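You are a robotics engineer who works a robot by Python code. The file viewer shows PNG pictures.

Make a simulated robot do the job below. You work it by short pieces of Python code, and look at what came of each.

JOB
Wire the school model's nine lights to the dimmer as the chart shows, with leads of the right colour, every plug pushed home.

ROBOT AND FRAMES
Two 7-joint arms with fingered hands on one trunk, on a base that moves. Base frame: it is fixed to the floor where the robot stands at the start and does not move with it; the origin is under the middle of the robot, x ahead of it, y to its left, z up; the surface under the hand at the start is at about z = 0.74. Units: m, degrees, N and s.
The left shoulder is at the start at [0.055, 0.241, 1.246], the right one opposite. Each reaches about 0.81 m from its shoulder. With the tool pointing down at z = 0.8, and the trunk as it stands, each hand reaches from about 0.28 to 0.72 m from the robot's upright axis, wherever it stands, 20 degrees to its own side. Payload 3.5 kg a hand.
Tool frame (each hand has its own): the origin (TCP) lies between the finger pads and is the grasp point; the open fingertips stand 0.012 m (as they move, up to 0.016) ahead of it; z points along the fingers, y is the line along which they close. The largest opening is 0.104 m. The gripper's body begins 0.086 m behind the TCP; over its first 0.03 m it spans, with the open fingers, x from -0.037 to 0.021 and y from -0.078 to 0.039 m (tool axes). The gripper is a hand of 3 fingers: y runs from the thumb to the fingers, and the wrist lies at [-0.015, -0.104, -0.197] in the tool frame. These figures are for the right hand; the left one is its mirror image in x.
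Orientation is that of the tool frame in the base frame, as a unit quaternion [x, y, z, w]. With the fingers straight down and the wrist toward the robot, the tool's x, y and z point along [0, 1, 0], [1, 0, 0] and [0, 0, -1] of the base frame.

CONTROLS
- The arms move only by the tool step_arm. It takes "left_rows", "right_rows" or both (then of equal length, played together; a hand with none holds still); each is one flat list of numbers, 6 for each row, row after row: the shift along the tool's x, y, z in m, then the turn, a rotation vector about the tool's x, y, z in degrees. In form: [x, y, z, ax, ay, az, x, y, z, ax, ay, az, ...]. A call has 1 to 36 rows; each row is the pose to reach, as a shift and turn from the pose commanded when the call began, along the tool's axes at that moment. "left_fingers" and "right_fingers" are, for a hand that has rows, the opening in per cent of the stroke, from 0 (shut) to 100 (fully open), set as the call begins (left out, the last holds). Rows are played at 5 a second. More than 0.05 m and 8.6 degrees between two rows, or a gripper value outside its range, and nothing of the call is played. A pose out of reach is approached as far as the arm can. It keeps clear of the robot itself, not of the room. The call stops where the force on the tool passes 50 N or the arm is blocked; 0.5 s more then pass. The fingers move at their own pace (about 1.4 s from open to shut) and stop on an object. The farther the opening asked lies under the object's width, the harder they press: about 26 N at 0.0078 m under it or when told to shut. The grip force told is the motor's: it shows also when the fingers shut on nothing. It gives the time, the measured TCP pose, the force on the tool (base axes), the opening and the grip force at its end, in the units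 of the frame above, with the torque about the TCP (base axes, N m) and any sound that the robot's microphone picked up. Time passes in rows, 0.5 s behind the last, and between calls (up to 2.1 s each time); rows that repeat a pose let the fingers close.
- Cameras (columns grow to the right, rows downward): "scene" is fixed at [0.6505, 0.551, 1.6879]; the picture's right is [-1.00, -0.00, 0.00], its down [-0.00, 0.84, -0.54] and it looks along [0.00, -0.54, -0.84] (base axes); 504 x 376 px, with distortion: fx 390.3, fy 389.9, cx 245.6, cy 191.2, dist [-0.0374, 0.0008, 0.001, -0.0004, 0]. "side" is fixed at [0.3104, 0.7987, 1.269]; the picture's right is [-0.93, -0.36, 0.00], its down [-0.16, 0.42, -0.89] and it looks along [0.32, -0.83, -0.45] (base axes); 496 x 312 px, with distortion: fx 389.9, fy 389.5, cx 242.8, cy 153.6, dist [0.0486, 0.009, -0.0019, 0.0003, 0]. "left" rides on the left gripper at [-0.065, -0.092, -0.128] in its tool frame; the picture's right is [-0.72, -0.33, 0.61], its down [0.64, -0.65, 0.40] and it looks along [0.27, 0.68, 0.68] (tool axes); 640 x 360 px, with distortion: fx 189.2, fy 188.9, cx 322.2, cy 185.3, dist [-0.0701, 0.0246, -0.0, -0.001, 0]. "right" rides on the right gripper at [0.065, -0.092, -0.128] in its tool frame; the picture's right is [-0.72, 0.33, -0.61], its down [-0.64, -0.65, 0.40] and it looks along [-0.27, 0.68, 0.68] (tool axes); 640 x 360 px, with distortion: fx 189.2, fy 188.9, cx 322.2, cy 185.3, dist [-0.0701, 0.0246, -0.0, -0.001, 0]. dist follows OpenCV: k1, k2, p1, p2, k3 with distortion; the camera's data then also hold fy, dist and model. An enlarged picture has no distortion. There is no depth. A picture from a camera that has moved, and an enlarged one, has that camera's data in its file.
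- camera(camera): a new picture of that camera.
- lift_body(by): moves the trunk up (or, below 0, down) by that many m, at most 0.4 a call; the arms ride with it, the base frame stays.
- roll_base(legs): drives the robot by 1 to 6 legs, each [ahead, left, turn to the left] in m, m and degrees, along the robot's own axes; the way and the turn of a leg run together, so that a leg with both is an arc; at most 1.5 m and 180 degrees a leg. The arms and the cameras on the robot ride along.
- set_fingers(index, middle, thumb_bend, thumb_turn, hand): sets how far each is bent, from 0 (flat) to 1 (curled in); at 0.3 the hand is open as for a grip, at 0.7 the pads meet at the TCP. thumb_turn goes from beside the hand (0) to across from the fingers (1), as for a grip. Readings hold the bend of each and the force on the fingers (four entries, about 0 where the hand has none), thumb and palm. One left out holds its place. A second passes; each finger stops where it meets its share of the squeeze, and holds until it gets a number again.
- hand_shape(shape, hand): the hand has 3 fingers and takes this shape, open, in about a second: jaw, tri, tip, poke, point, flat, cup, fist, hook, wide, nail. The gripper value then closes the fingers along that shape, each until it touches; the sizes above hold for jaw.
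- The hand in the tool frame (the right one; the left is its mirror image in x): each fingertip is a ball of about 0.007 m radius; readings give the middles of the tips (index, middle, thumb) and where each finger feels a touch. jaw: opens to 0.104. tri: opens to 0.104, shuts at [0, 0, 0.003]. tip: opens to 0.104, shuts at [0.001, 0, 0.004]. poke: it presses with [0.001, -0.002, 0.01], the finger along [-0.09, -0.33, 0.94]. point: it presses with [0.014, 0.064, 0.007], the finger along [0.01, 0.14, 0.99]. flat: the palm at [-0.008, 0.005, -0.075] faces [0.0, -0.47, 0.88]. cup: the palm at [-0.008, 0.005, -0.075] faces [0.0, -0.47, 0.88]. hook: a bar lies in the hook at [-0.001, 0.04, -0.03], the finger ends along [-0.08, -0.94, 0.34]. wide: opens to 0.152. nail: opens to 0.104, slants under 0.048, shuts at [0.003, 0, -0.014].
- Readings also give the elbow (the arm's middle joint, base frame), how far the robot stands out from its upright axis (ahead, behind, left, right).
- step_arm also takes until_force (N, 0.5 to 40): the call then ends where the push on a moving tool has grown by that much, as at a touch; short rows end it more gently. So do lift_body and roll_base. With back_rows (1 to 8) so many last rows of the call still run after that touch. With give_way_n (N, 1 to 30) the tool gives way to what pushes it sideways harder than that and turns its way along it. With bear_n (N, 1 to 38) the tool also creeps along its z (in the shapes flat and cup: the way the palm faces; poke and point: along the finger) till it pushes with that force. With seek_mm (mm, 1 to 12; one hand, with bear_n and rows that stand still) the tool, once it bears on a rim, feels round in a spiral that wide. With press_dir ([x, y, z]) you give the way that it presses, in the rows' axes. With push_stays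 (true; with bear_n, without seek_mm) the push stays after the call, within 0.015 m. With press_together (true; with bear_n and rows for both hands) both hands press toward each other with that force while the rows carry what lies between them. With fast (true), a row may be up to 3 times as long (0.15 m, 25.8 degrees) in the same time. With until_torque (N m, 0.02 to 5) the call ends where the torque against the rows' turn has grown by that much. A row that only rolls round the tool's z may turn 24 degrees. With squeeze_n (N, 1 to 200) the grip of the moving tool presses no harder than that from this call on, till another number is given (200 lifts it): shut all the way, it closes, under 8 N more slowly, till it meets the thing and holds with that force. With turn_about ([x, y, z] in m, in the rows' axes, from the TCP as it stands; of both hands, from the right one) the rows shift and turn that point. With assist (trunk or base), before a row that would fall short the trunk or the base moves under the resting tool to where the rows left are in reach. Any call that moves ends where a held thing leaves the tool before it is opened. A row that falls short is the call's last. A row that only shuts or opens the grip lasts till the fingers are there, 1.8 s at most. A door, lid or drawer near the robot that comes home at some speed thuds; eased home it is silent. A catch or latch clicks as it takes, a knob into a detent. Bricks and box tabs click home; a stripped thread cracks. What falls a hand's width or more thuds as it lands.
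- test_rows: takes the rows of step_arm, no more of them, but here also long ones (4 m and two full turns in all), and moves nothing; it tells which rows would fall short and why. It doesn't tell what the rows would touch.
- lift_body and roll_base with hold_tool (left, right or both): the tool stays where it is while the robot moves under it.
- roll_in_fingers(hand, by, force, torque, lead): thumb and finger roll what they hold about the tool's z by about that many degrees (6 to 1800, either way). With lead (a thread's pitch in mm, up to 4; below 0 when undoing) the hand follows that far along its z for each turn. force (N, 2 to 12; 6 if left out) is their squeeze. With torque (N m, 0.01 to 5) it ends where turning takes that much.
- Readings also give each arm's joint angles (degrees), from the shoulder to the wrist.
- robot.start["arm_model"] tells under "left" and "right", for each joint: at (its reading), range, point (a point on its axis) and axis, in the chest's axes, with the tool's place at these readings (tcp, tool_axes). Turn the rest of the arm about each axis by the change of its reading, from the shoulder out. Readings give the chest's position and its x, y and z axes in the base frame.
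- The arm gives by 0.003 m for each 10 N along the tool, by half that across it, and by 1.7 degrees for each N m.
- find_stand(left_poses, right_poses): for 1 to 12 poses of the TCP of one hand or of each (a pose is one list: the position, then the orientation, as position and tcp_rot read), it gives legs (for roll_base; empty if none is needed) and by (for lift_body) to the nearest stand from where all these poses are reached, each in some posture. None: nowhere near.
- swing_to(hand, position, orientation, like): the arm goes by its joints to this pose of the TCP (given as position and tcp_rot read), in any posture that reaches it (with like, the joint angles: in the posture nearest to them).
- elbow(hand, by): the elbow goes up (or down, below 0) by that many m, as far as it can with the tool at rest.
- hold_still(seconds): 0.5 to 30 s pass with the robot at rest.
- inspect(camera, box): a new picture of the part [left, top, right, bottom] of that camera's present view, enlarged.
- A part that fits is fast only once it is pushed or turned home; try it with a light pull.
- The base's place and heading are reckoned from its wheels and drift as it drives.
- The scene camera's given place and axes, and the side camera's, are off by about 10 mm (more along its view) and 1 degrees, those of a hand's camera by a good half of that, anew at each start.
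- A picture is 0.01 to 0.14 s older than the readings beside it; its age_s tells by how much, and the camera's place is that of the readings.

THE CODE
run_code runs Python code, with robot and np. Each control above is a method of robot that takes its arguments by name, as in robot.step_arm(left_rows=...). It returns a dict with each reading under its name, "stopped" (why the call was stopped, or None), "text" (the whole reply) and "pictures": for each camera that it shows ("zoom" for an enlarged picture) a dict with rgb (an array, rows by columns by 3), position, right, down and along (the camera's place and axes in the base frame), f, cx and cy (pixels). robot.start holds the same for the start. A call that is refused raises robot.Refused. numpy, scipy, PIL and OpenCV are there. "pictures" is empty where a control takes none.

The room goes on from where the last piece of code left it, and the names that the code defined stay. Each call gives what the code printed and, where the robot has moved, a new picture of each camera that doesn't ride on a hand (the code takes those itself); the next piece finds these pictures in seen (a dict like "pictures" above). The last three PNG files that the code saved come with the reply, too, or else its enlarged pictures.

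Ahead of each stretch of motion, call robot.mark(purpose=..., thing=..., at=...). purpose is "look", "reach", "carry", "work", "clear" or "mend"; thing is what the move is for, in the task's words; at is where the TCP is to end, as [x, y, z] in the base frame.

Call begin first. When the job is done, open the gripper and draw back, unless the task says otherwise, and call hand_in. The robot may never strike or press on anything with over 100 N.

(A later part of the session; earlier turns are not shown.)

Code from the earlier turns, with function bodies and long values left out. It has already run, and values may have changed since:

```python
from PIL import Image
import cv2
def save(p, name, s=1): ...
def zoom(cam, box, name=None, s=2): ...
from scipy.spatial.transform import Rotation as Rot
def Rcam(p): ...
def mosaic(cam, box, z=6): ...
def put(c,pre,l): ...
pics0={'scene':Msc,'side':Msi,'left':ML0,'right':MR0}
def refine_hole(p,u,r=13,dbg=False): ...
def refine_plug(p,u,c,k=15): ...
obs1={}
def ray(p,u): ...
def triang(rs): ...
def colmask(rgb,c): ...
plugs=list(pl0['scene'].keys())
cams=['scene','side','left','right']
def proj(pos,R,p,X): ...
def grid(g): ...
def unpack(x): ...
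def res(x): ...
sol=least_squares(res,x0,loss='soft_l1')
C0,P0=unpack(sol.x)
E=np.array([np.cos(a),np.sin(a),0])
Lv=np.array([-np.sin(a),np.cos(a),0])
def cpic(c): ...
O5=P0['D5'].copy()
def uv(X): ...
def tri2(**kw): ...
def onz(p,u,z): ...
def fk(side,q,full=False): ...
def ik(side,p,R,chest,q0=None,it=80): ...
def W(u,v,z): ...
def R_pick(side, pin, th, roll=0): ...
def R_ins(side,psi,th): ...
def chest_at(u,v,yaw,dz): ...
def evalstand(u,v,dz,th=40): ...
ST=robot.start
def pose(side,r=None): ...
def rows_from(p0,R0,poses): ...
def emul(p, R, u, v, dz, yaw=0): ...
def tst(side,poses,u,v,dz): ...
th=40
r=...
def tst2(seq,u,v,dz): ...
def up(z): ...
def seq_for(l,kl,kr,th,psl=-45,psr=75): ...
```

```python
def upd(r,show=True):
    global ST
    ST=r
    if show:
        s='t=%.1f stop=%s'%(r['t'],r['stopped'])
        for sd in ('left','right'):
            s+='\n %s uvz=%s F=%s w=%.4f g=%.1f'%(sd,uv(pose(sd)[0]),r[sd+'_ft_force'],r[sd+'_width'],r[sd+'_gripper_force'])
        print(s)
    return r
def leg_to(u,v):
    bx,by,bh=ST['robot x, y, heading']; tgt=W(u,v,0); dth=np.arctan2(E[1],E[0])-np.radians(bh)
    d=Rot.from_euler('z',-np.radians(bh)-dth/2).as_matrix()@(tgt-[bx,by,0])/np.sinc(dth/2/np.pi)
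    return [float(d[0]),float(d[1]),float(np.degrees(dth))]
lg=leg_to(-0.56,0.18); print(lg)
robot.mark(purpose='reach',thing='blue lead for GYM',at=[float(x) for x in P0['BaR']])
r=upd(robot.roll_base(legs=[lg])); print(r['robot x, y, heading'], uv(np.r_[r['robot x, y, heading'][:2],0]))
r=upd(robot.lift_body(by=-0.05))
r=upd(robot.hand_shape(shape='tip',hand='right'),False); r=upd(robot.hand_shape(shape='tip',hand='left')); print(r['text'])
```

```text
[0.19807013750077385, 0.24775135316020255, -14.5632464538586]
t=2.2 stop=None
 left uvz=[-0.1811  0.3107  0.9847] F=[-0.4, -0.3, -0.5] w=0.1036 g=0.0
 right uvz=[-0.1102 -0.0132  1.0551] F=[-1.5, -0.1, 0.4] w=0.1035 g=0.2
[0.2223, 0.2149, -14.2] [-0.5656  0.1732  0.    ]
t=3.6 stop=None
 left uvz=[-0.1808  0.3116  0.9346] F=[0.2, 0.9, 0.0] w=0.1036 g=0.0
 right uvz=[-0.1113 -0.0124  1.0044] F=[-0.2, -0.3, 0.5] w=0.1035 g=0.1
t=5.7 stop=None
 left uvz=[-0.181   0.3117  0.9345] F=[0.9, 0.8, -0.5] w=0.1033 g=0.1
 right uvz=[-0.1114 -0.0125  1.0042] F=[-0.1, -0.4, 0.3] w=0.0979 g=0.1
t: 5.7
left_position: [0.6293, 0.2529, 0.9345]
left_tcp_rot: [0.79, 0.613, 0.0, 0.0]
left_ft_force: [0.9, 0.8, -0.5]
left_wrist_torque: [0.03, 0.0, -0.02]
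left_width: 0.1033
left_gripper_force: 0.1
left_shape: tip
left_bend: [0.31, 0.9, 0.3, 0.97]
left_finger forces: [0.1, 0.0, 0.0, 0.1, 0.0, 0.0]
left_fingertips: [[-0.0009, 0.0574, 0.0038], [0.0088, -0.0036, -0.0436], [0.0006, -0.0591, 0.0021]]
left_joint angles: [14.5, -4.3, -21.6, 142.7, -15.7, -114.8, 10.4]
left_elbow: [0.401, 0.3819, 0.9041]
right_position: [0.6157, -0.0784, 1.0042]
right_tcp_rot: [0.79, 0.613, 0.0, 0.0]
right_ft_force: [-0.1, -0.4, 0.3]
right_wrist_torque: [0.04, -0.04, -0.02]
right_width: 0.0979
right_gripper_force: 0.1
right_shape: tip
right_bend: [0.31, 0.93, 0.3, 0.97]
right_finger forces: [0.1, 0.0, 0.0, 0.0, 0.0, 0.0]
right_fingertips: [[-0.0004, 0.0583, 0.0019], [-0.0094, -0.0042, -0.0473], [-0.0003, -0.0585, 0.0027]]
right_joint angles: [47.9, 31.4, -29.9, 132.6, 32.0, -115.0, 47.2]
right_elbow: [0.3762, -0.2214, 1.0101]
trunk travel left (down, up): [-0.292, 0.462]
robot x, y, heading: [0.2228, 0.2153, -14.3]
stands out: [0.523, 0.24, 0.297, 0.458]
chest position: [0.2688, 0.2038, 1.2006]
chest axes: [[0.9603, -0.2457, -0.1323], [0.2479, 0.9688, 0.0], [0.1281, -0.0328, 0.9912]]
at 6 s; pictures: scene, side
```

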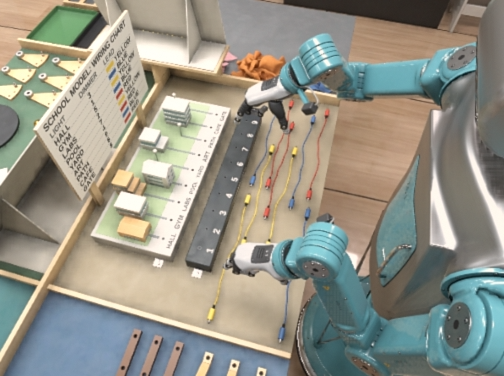

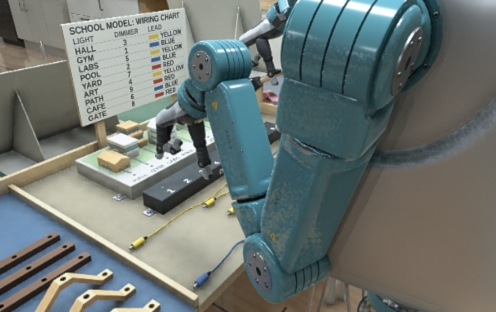

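```python
# --- calibration state ---
HE={s:np.r_[Rcam(pics0[s]).T@sol.x[6*i:6*i+3],Rcam(pics0[s]).T@sol.x[6*i+3:6*i+6]] for i,s in enumerate(cams) if s in('left','right')}
FX={s:sol.x[6*i:6*i+6].copy() for i,s in enumerate(cams) if s in('scene','side')}
GR=sol.x[24:33].copy()
STAND=1; TS={0:np.zeros(3),1:np.zeros(3)}; PIV={0:np.zeros(3),1:np.r_[ST['robot x, y, heading'][:2],0]}
def Tw(k=None,T=None):
    k=STAND if k is None else k; T=TS[k] if T is None else T
    R=Rot.from_euler('z',T[2]).as_matrix(); return R, PIV[k]-R@PIV[k]+[T[0],T[1],0]
def campose(cam,pos,Rn,k=None,he=None,T=None,fx=None):
    if cam in('scene','side'):
        f=FX[cam] if fx is None else fx
        return pos+f[:3],Rot.from_rotvec(f[3:]).as_matrix()@Rn
    h=HE[cam] if he is None else he; R,t=Tw(k,T)
    return R@(pos+Rn@h[:3])+t, R@Rn@Rot.from_rotvec(h[3:]).as_matrix()
def ortho(R):
    U,S,Vt=np.linalg.svd(R); return U@Vt
def cal(p,cam):
    q=dict(p); q['cam']=cam; q.setdefault('npos',np.array(p['position'])); q.setdefault('nR',ortho(Rcam(p))); q.setdefault('stand',STAND)
    q['position'],R=campose(cam,q['npos'],q['nR'],q['stand']); q['right'],q['down'],q['along']=R.T; return q
def pj(p,X): return proj(p['position'],Rcam(p),p,X)
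def pjraw(p,X):
    v=(np.atleast_2d(X)-p['position'])@Rcam(p)
    K=np.array([[p['f'],0,p['cx']],[0,p.get('fy',p['f']),p['cy']],[0,0,1]])
    u,_=cv2.projectPoints(v.astype(float),np.zeros(3),np.zeros(3),K,np.array(p['dist'],float)); u=u[:,0]
    u[(v[:,2]<0.02)|(np.hypot(v[:,0],v[:,1])>2.2*v[:,2])]=-999
    return u
def snap(cam): return cal(robot.camera(camera=cam)['pictures'][cam],cam)
def zoom_at(cam,X,z=6,base=None):
    b=base or snap(cam); H,Wd=b['rgb'].shape[:2]; u=pjraw(b,X).mean(0)
    tw,th_=Wd/z,H/z
    cx=min(max(u[0],tw/2),Wd-tw/2); cy=min(max(u[1],th_/2),H-th_/2)
    return cal(robot.inspect(camera=cam,box=[int(round(cx-tw/2)),int(round(cy-th_/2)),int(round(cx+tw/2)),int(round(cy+th_/2))])['pictures']['zoom'],cam)
def rectify(p,X,half,res,ex=None,ey=None):
    ex=-Lv if ex is None else ex; ey=-E if ey is None else ey
    hx,hy=(half,half) if np.isscalar(half) else half
    gx=np.arange(-round(hx/res),round(hx/res)+1)*res; gy=np.arange(-round(hy/res),round(hy/res)+1)*res
    G=X+gx[None,:,None]*ex+gy[:,None,None]*ey
    u=pj(p,G.reshape(-1,3)).reshape(len(gy),len(gx),2).astype(np.float32)
    return cv2.remap(p['rgb'].astype(np.uint8),u[...,0],u[...,1],cv2.INTER_CUBIC,borderMode=cv2.BORDER_REPLICATE)
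def find_socket(p,k,half=0.016):
    res=0.0002; X=SK[k]; im=rectify(p,X,half,res); g=im.astype(np.float32).mean(2)
    yy,xx=np.mgrid[-28:29,-28:29]; rr=np.hypot(xx,yy)*res
    sig=lambda a:1/(1+np.exp(-a/0.00022))
    if k[0]=='M': Ts=[sig(rr-0.0033)]
    else: Ts=[sig(rr-0.0030)*sig(0.0039-rr)*1.0-w*sig(0.0030-rr) for w in (0.0,0.4,0.9)]
    m=np.max([cv2.matchTemplate(g,T.astype(np.float32),cv2.TM_CCOEFF_NORMED) for T in Ts],0)
    j,i=np.unravel_index(m.argmax(),m.shape); sc=m[j,i]
    if 0<i<m.shape[1]-1 and 0<j<m.shape[0]-1:
        di=0.5*(m[j,i-1]-m[j,i+1])/(m[j,i-1]-2*sc+m[j,i+1]); dj=0.5*(m[j-1,i]-m[j+1,i])/(m[j-1,i]-2*sc+m[j+1,i])
    else: di=dj=0; sc=0
    c=np.array([i+di+28,j+dj+28]); n=(g.shape[0]-1)/2
    Y=X-Lv*(c[0]-n)*res-E*(c[1]-n)*res
    im=im.copy(); cv2.circle(im,(int(c[0]*8),int(c[1]*8)),27*8,(0,255,0),1,cv2.LINE_AA,3); cv2.putText(im,'%s %s %.2f'%(p['cam'][0],k,sc),(2,12),0,0.45,(255,0,0),1)
    return Y,sc,im
SK={k:v for k,v in P0.items() if len(k)==2}
VIEWS=[]
for c in cams:
    p=pics0[c]
    VIEWS.append(dict(cam=c,npos=np.array(p['position']),nR=ortho(Rcam(p)),stand=0,obs={k:np.array([(u[0]-p['cx'])/p['f'],(u[1]-p['cy'])/p['f']]) for k,u in obs1[c].items()},f=p['f']))
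def sheet(tiles,name,n=9):
    tiles=list(tiles)
    if not tiles: return
    while len(tiles)%n: tiles.append(np.zeros_like(tiles[0]))
    Image.fromarray(np.vstack([np.hstack(tiles[i:i+n]) for i in range(0,len(tiles),n)])).save(name)
def look_sockets(cam,keys=None,half=0.016,thr=0.7,add=True):
    b=snap(cam); H,Wd=b['rgb'].shape[:2]; keys=list(keys or SK); zs=[]; tiles=[]; obs={}; found={}
    for k in keys:
        u=pjraw(b,SK[k])[0]
        if not(8<u[0]<Wd-8 and 8<u[1]<H-8): continue
        z=None
        for q in zs:
            w=pj(q,[SK[k]+0.75*half*d for d in (E,-E,Lv,-Lv)])
            if (w>0).all() and (w[:,0]<q['rgb'].shape[1]).all() and (w[:,1]<q['rgb'].shape[0]).all(): z=q
        if z is None: z=zoom_at(cam,SK[k],6,b); zs.append(z)
        Y,sc,im=find_socket(z,k,half); tiles.append(cv2.resize(im,(161,161)))
        if sc>thr:
            u=pj(z,Y)[0]; obs[k]=np.array([(u[0]-z['cx'])/z['f'],(u[1]-z['cy'])/z['f']]); found[k]=Y
    V=dict(cam=cam,npos=b['npos'],nR=b['nR'],stand=STAND,obs=obs,f=b['f']*6)
    if add and obs: VIEWS.append(V)
    print(cam,' '.join('%s(%.1f,%.1f)'%(k,(Y-SK[k])@E*1e3,(Y-SK[k])@Lv*1e3) for k,Y in found.items()))
    return tiles,b
t1,bl=look_sockets('left',half=0.02); t2,br=look_sockets('right',half=0.02); sheet(t1+t2,'a.png')
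Image.fromarray(np.vstack([bl['rgb'],br['rgb']]).astype(np.uint8)).resize((1280,1440),Image.LANCZOS).save('b.png')
```

```text
left D1(-6.2,-7.0) M1(-6.2,-6.7) D2(-6.1,-7.2) M2(-6.2,-6.8) D3(-6.1,-7.5) M3(-6.1,-7.2) D4(-6.2,-7.7) M4(-6.1,-7.3) D5(-5.9,-7.8) M5(-5.9,-7.5) D6(-6.0,-7.9) M6(-6.0,-7.5)
right D1(-9.0,-7.3) M1(-8.8,-6.8) D2(-8.8,-7.3) M2(-8.6,-7.0) D3(-8.8,-7.6) M3(-8.5,-7.2) D4(-8.6,-7.6) M4(-8.3,-7.3) M5(-8.1,-7.7) D6(-8.1,-8.1) M6(-7.9,-7.9) D7(-8.1,-8.3) M7(-7.7,-8.1) M8(-7.5,-8.4)
at 17 s; pictures: a.png, b.png
```

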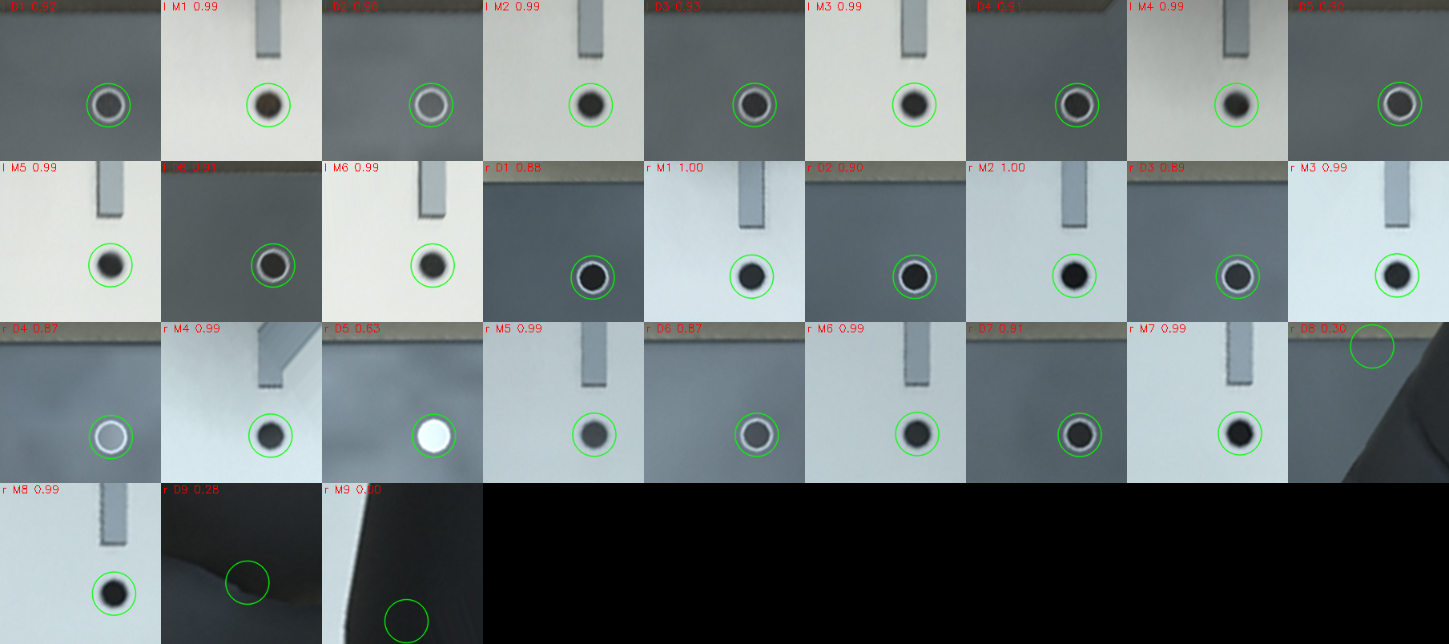

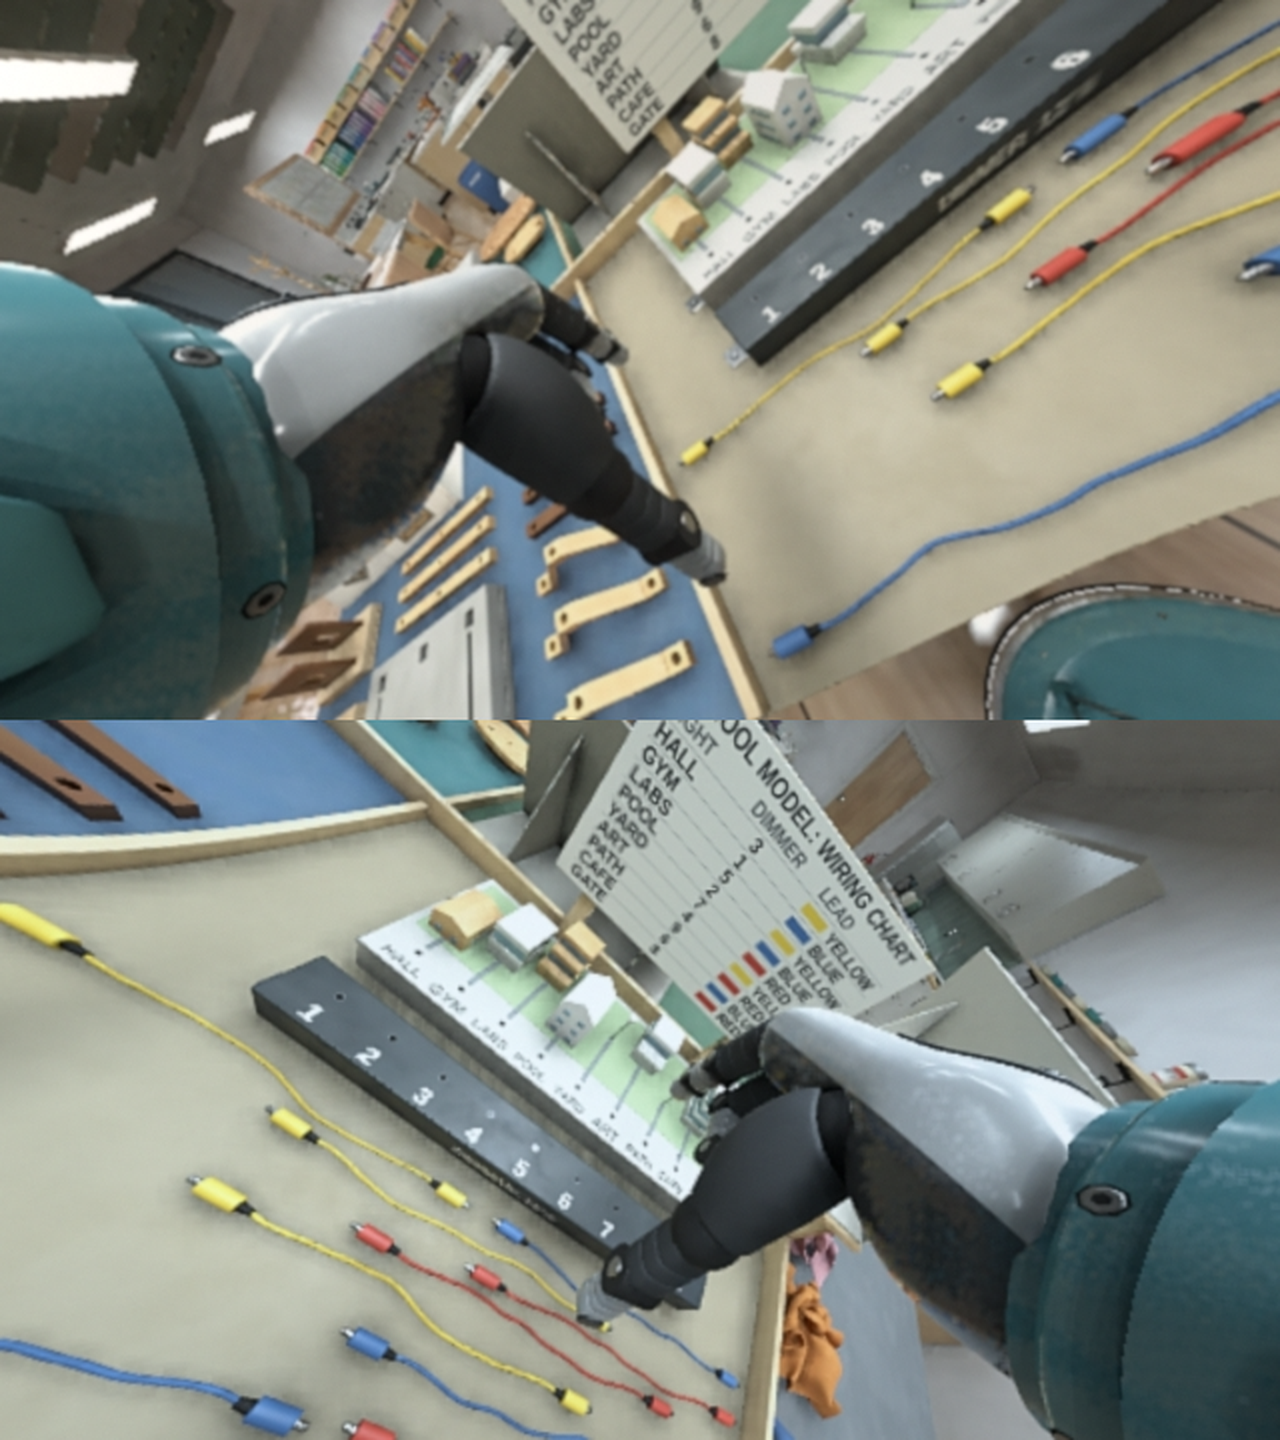

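```python
from scipy.sparse import lil_matrix
PL={k:P0[k].copy() for k in plugs}; ZP=sol.x[33]
EXTRA=[]   # extra residual functions
def bundle(verbose=True,views=None):
    global GR,SK,ZP,E,Lv,O5
    Vs=views or VIEWS; stands=sorted(set(v['stand'] for v in Vs if v['cam'] in HE)-{0})
    x0=np.r_[FX['scene'],FX['side'],HE['left'],HE['right'],GR,ZP,np.concatenate([PL[k][:2] for k in plugs]),np.concatenate([TS[k] for k in stands]),np.zeros(6*len(Vs))]
    oS=34+36; oV=oS+3*len(stands); ci=dict(scene=0,side=6,left=12,right=18)
    def vres(x,j):
        V=Vs[j]; P=grid(x[24:33]); c=V['cam']; h=x[ci[c]:ci[c]+6]
        T=x[oS+3*stands.index(V['stand']):][:3] if V['stand'] in stands else np.zeros(3)
        pos,R=campose(c,V['npos'],V['nR'],V['stand'],he=h,T=T,fx=h); n=x[oV+6*j:oV+6*j+6]
        pos=pos+n[:3]; R=Rot.from_rotvec(n[3:]).as_matrix()@R
        ks=list(V['obs']); X=np.array([P[k] if k in P else np.r_[x[34+2*plugs.index(k):][:2],x[33]] for k in ks])
        v=(X-pos)@R; e=(v[:,:2]/v[:,2:]-np.array([V['obs'][k] for k in ks]))*V['f']
        s=np.array([0.6 if len(k)==2 else 1.5 for k in ks])[:,None]
        hand=c in HE
        return np.r_[(e/s).ravel(),n[:3]/(0.0003 if hand else 1e-5),n[3:]/(0.001 if hand else 1e-5)]
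    def pri(x):
        r=[]
        for c,o in ci.items():
            s=0.5 if c in HE else 1; r+=list(x[o:o+3]/(0.008*s))+list(x[o+3:o+6]/np.radians(0.8*s))
        r+=list(x[oS:oV]/0.05)+[x[30]/0.0002,x[31]/0.0002,(x[28]-x[32])/0.00002]
        for f in EXTRA: r+=list(f(x))
        return np.array(r)
    def F(x): return np.concatenate([vres(x,j) for j in range(len(Vs))]+[pri(x)])
    ns=[2*len(V['obs'])+6 for V in Vs]; S=lil_matrix((sum(ns)+len(pri(x0)),len(x0))); o=0
    for j,(V,n) in enumerate(zip(Vs,ns)):
        S[o:o+n,ci[V['cam']]:ci[V['cam']]+6]=1; S[o:o+n,24:34]=1
        if any(len(k)==3 for k in V['obs']): S[o:o+n,34:70]=1
        if V['stand'] in stands: a=oS+3*stands.index(V['stand']); S[o:o+n,a:a+3]=1
        S[o:o+n,oV+6*j:oV+6*j+6]=1; o+=n
    S[o:,:34]=1
    for i in range(oS,oV): S[o+24+i-oS,i]=1
    from scipy.optimize._numdiff import approx_derivative, group_columns
    grp=group_columns(S); x=x0.copy()
    for it in range(5):
        f=F(x); J=approx_derivative(F,x,method='2-point',abs_step=1e-7,sparsity=(S,grp)).toarray()
        w=1/np.sqrt(np.sqrt(1+(f/2)**2)); Jw=J*w[:,None]; Hs=Jw.T@Jw+1e-6*np.eye(len(x))
        dx=-np.linalg.solve(Hs,Jw.T@(f*w)); x+=dx
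        if np.abs(dx).max()<2e-5: break
    f=F(x); sd=np.sqrt(np.diag(np.linalg.inv(Hs)))
    FX['scene'],FX['side'],HE['left'],HE['right']=x[0:6].copy(),x[6:12].copy(),x[12:18].copy(),x[18:24].copy(); GR=x[24:33].copy(); ZP=x[33]
    SK=grid(GR); a=GR[3]; E=np.array([np.cos(a),np.sin(a),0]); Lv=np.array([-np.sin(a),np.cos(a),0]); O5=SK['D5'].copy()
    for j,k in enumerate(plugs): PL[k]=np.r_[x[34+2*j:36+2*j],ZP]
    for i,k in enumerate(stands): TS[k]=x[oS+3*i:oS+3*i+3].copy()
    if verbose:
        print('rms %.2f'%np.sqrt(np.mean(f**2)),'grid',GR,'sdz %.1f'%(sd[26]*1e3),'ZP %.4f'%ZP,'T',TS[STAND]*1e3)
        print(' L',HE['left']*1e3,'sd',np.round(sd[12:18]*1e3,1)); print(' R',HE['right']*1e3,'sd',np.round(sd[18:24]*1e3,1))
        print(' last view nuisance',np.round(x[oV:].reshape(-1,6)[-4:]*1e3,1).tolist())
    return x
_=bundle()
# --- motion helpers: world <-> reckoned frame ---
def wpose(side,r=None):
    p,R=pose(side,r); Rw,t=Tw(); return Rw@p+t,Rw@R
def to_odo(p,R):
    Rw,t=Tw(); return Rw.T@(p-t),Rw.T@R
def upd(r,show=True):
    global ST
    ST=r
    if show:
        s='t=%.1f stop=%s'%(r['t'],r['stopped'])
        for sd in ('left','right'):
            F=np.array(r[sd+'_ft_force']); s+='\n %s uvz=%s F=%s w=%.4f g=%.1f'%(sd,uv(wpose(sd)[0]),np.round([F@E,F@Lv,F[2]],1),r[sd+'_width'],r[sd+'_gripper_force'])
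        for l in r['text'].split('\n'):
            key=l.split(':')[0]
            if not (key in robot.start): s+='\n  >> '+l
        print(s)
    return r
from scipy.interpolate import PchipInterpolator
from scipy.spatial.transform import RotationSpline, Slerp
def path(starts,ways,dp=0.035,da=7.5,nmin=1):
    # starts: {side:(p,R)}, ways: {side:[(p,R)..]} equal lengths -> dense synchronous poses
    n=len(next(iter(ways.values()))); cost=np.zeros(n)
    for s,w in ways.items():
        a=[starts[s]]+list(w)
        for i in range(n):
            cost[i]=max(cost[i],np.linalg.norm(a[i+1][0]-a[i][0])/dp,np.degrees(Rot.from_matrix(a[i][1].T@a[i+1][1]).magnitude())/da,0.3)
    T=np.r_[0,np.cumsum(cost)]; N=max(nmin,int(np.ceil(T[-1])))
    while True:
        ts=np.linspace(0,T[-1],N+1); out={}; ok=True
        for s,w in ways.items():
            a=[starts[s]]+list(w); P=np.array([x[0] for x in a])
            Pi=PchipInterpolator(T,P)(ts) if n>1 else P[0]+np.outer(ts/T[-1],P[1]-P[0])
            Ri=Slerp(T,Rot.from_matrix([x[1] for x in a]))(np.clip(ts,0,T[-1]))
            if np.linalg.norm(np.diff(Pi,axis=0),axis=1).max()>0.046 or np.degrees((Ri[:-1].inv()*Ri[1:]).magnitude()).max()>8.2: ok=False
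            out[s]=list(zip(Pi[1:],Ri.as_matrix()[1:]))
        if ok: return out
        N+=1
CMD={}
def cmd(side):
    # commanded pose in the reckoned frame
    p,R=pose(side)
    if side in CMD:
        pc,Rc=CMD[side]
        if np.linalg.norm(pc-p)<0.0015 and np.degrees(Rot.from_matrix(Rc.T@R).magnitude())<0.6: return pc,Rc
    return p,R
def go(left=None,right=None,lf=None,rf=None,dp=0.035,da=7.5,nmin=1,test=True,dry=False,show=True,hold=0,**kw):
    ways={s:[to_odo(*x) for x in w] for s,w in (('left',left),('right',right)) if w is not None}
    starts={s:cmd(s) for s in ways}; D=path(starts,ways,dp,da,nmin)
    for s in D: D[s]+= [D[s][-1]]*hold
    args={s+'_rows':rows_from(*starts[s],D[s]) for s in D}
    n=len(next(iter(D.values())))
    assert n<=36,n
    if test or dry:
        t=robot.test_rows(**args)['text']; t=' | '.join(l for l in t.split('\n') if 'fingertips' not in l)
        if dry: print(n,'rows:',t); return
        if 'fall short' in t: raise RuntimeError(t)
    if lf is not None: args['left_fingers']=float(lf)
    if rf is not None: args['right_fingers']=float(rf)
    r=robot.step_arm(**args,**kw)
    for s in D:
        if r['stopped'] is None and 'bear_n' not in kw: CMD[s]=D[s][-1]
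        else: CMD.pop(s,None)
    return upd(r,show)
def mark(purpose,thing,at): robot.mark(purpose=purpose,thing=thing,at=[float(x) for x in to_odo(np.array(at),np.eye(3))[0]])
TH=40
def pct(w): return 100*w/0.104
print(uv(wpose('left')[0]),uv(wpose('right')[0]))
Lw=(W(-0.17,0.41,0.88),R_pick('left',Lv,0))
go(left=[Lw],right=[(PL['BaR']+up(0.05),R_pick('right',-Lv,TH))],dry=True)
```

```text
rms 0.40 grid [ 0.7243 -0.0923  0.7746 -0.2526  0.0567  0.0984 -0.      0.      0.0567] sdz 3.5 ZP 0.7412 T [ 8.4789  5.4036 -2.0969]
 L [ 0.8414  2.3239 -1.9734  4.4949 -4.7349 -2.9852] sd [2.7 2.6 2.6 2.9 2.1 2.8]
 R [-0.9135 -1.3354 -1.2849  2.4619 -2.4714  1.0048] sd [2.8 2.8 2.7 2.9 2.4 2.8]
 last view nuisance [[0.2, 0.0, 0.0, 0.3, -0.4, 0.4], [-0.3, -0.0, 0.2, -0.4, 0.2, 0.2], [-0.3, 0.0, -0.0, -0.3, 0.4, -0.4], [0.3, -0.0, -0.2, 0.4, -0.3, -0.2]]
[-0.1711  0.317   0.9345] [-0.1022 -0.0073  1.0042]
8 rows: every row is in reach
at 19 s; pictures: scene, side
```

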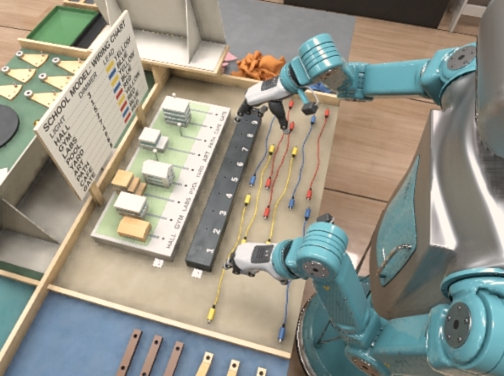

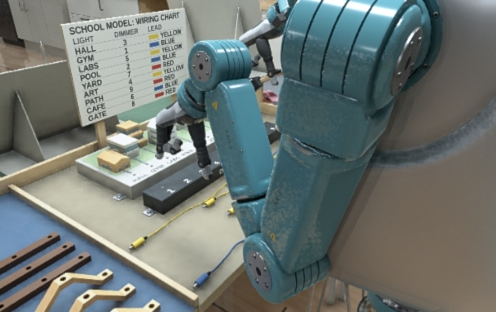

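```python
mark('reach','blue lead for GYM',PL['BaR']+up(0.05))
r=go(left=[Lw],right=[(PL['BaR']+up(0.05),R_pick('right',-Lv,TH))],lf=pct(0.024),rf=pct(0.024),dp=0.03)
print(r['left_fingertips'],r['right_fingertips'],r['left_bend'],r['right_bend'],r['left_joint angles'],r['right_joint angles'])
t1,bl=look_sockets('left'); t2,br=look_sockets('right'); sheet(t1+t2,'a.png')
def both(bl,br,name='b.png'): Image.fromarray(np.vstack([bl['rgb'],br['rgb']]).astype(np.uint8)).resize((1120,1260),Image.LANCZOS).save(name)
both(bl,br)
z=zoom_at('right',[PL['BaR'],wpose('right')[0]],3,br); save(z,'c.png',2)
```

```text
t=22.5 stop=None
 left uvz=[-0.1679  0.4095  0.8791] F=[ 1.1  0.7 -0.6] w=0.0234 g=0.0
 right uvz=[-0.2461  0.0342  0.7923] F=[-0.3 -0.1  0.3] w=0.0248 g=0.0
  >> left joints allow a turn about the tool's z of: [250.0, -50.0]
  >> right joints allow a turn about the tool's z of: [50.0, -270.0]
[[0.0, 0.0174, 0.0036], [0.0091, -0.0042, -0.0473], [0.0002, -0.0202, 0.0027]] [[0.0009, 0.0191, 0.0036], [-0.0094, -0.0042, -0.0473], [0.0005, -0.0199, 0.0027]] [0.61, 0.93, 0.61, 1.0] [0.6, 0.93, 0.61, 1.0] [3.8, 15.1, -5.7, 141.6, 7.6, -99.0, 15.4] [81.6, 0.6, -132.6, 117.9, 46.1, -115.5, 119.0]
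left D1(0.5,-0.6) M1(0.8,-0.6) D2(0.5,-0.9) M2(0.8,-0.8) D3(0.4,-0.9) M3(0.7,-0.9)
right
at 23 s; pictures: scene, side, a.png, b.png, c.png
```

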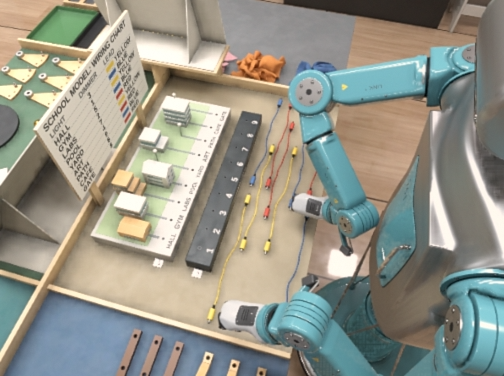

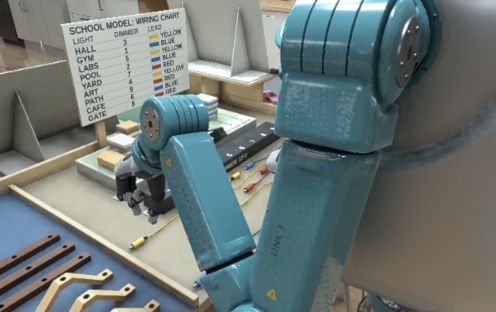

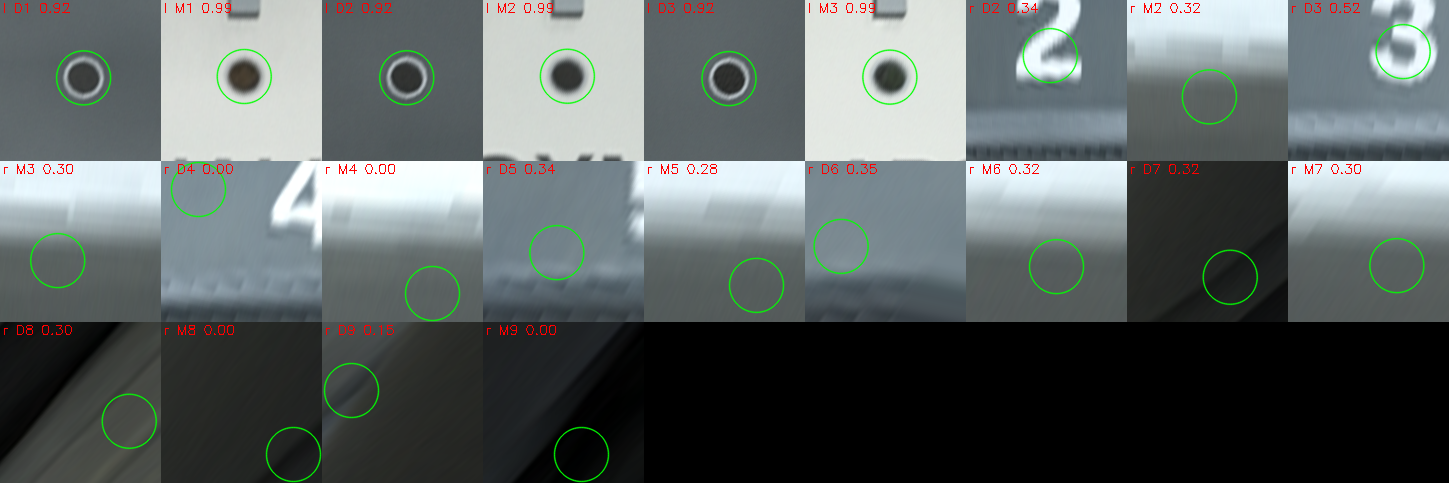

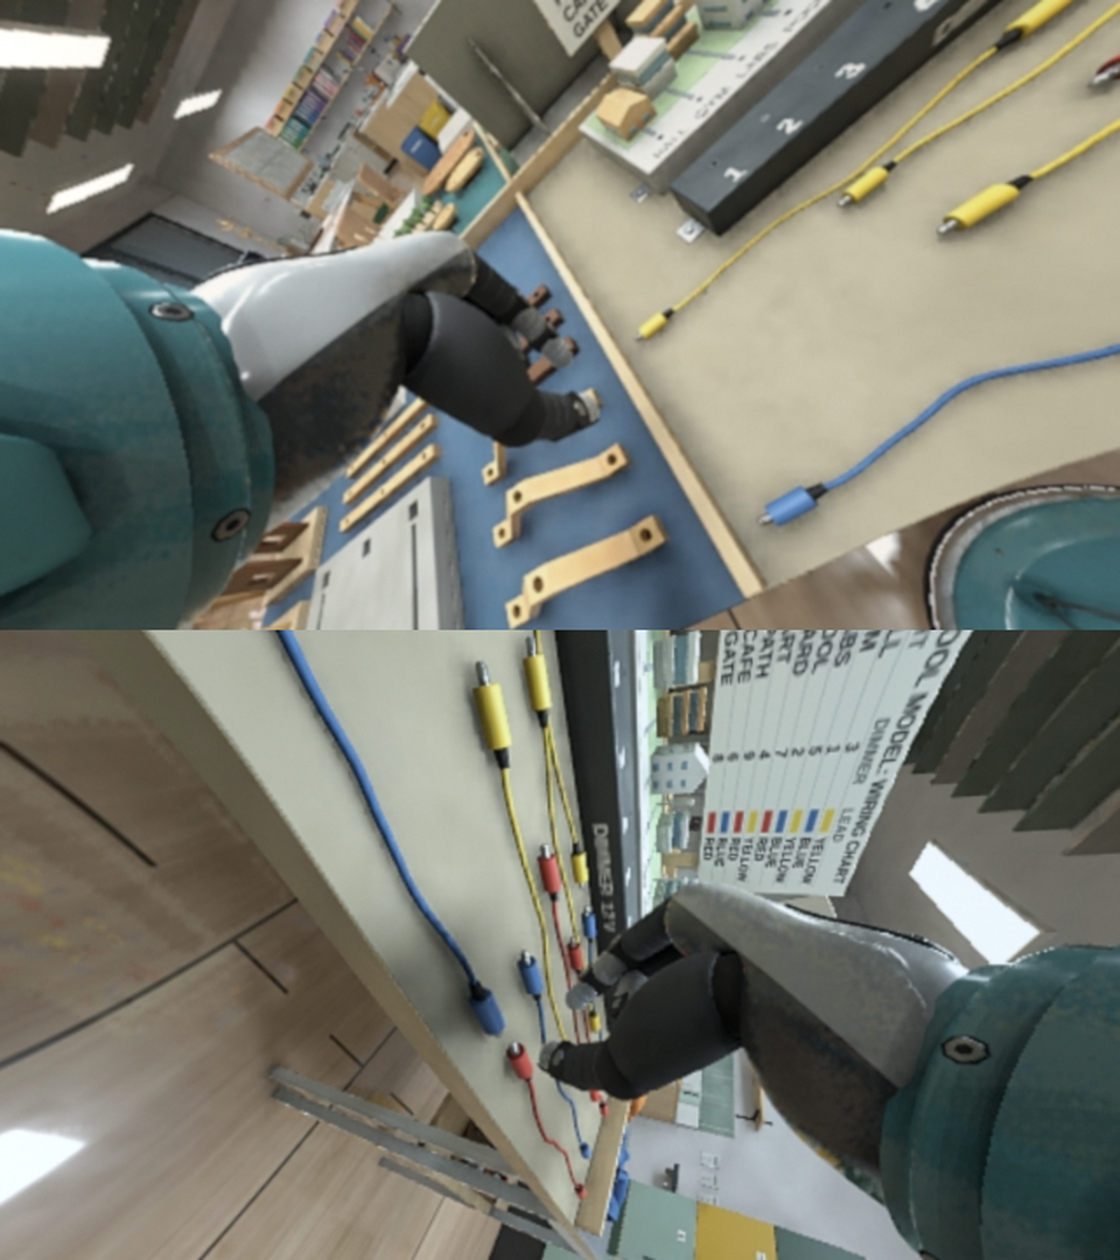

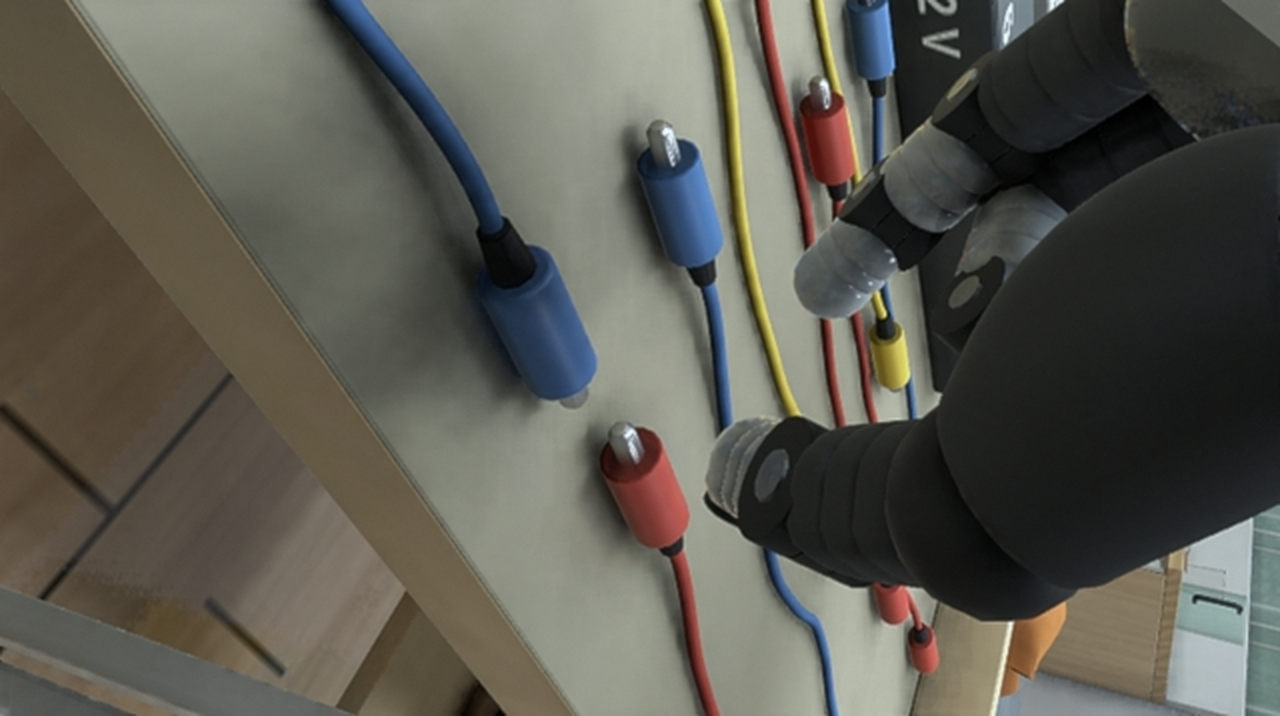

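```python
Z3=z
def tipw(side,i,r=None):
    r=r or ST; p,R=wpose(side,r); return p+R@np.array(r[side+'_fingertips'][i])
def draw_ball(im,p,X,rad,col=(0,255,0),s=1):
    d=X-p['position']; D=np.linalg.norm(d); d/=D; a=np.cross(d,[0.3,0.5,0.8]); a/=np.linalg.norm(a); b=np.cross(d,a)
    t=np.linspace(0,2*np.pi,40)[:,None]; u=pj(p,X+rad*(np.cos(t)*a+np.sin(t)*b))
    cv2.polylines(im,[np.round(((u+0.5)*s-0.5)*8).astype(np.int32)],True,col,1,cv2.LINE_AA,3)
ims=[]; ZT={}
for sd,b in (('left',bl),('right',br)):
    zz=zoom_at(sd,[tipw(sd,0),tipw(sd,2)],6,b); ZT[sd]=zz
    im=cv2.resize(zz['rgb'].astype(np.uint8),None,fx=2,fy=2,interpolation=cv2.INTER_CUBIC)
    for i in (0,2): draw_ball(im,zz,tipw(sd,i),0.007,s=2); print(sd,i,pj(zz,tipw(sd,i))*2)
    ims.append(im)
Image.fromarray(ims[0]).save('a.png'); Image.fromarray(ims[1]).save('b.png')
```

```text
left 0 [[558.3439 160.4003]]
left 2 [[714.3435 542.235 ]]
right 0 [[722.324  149.1875]]
right 2 [[561.5882 560.6506]]
at 23 s; pictures: a.png, b.png
```

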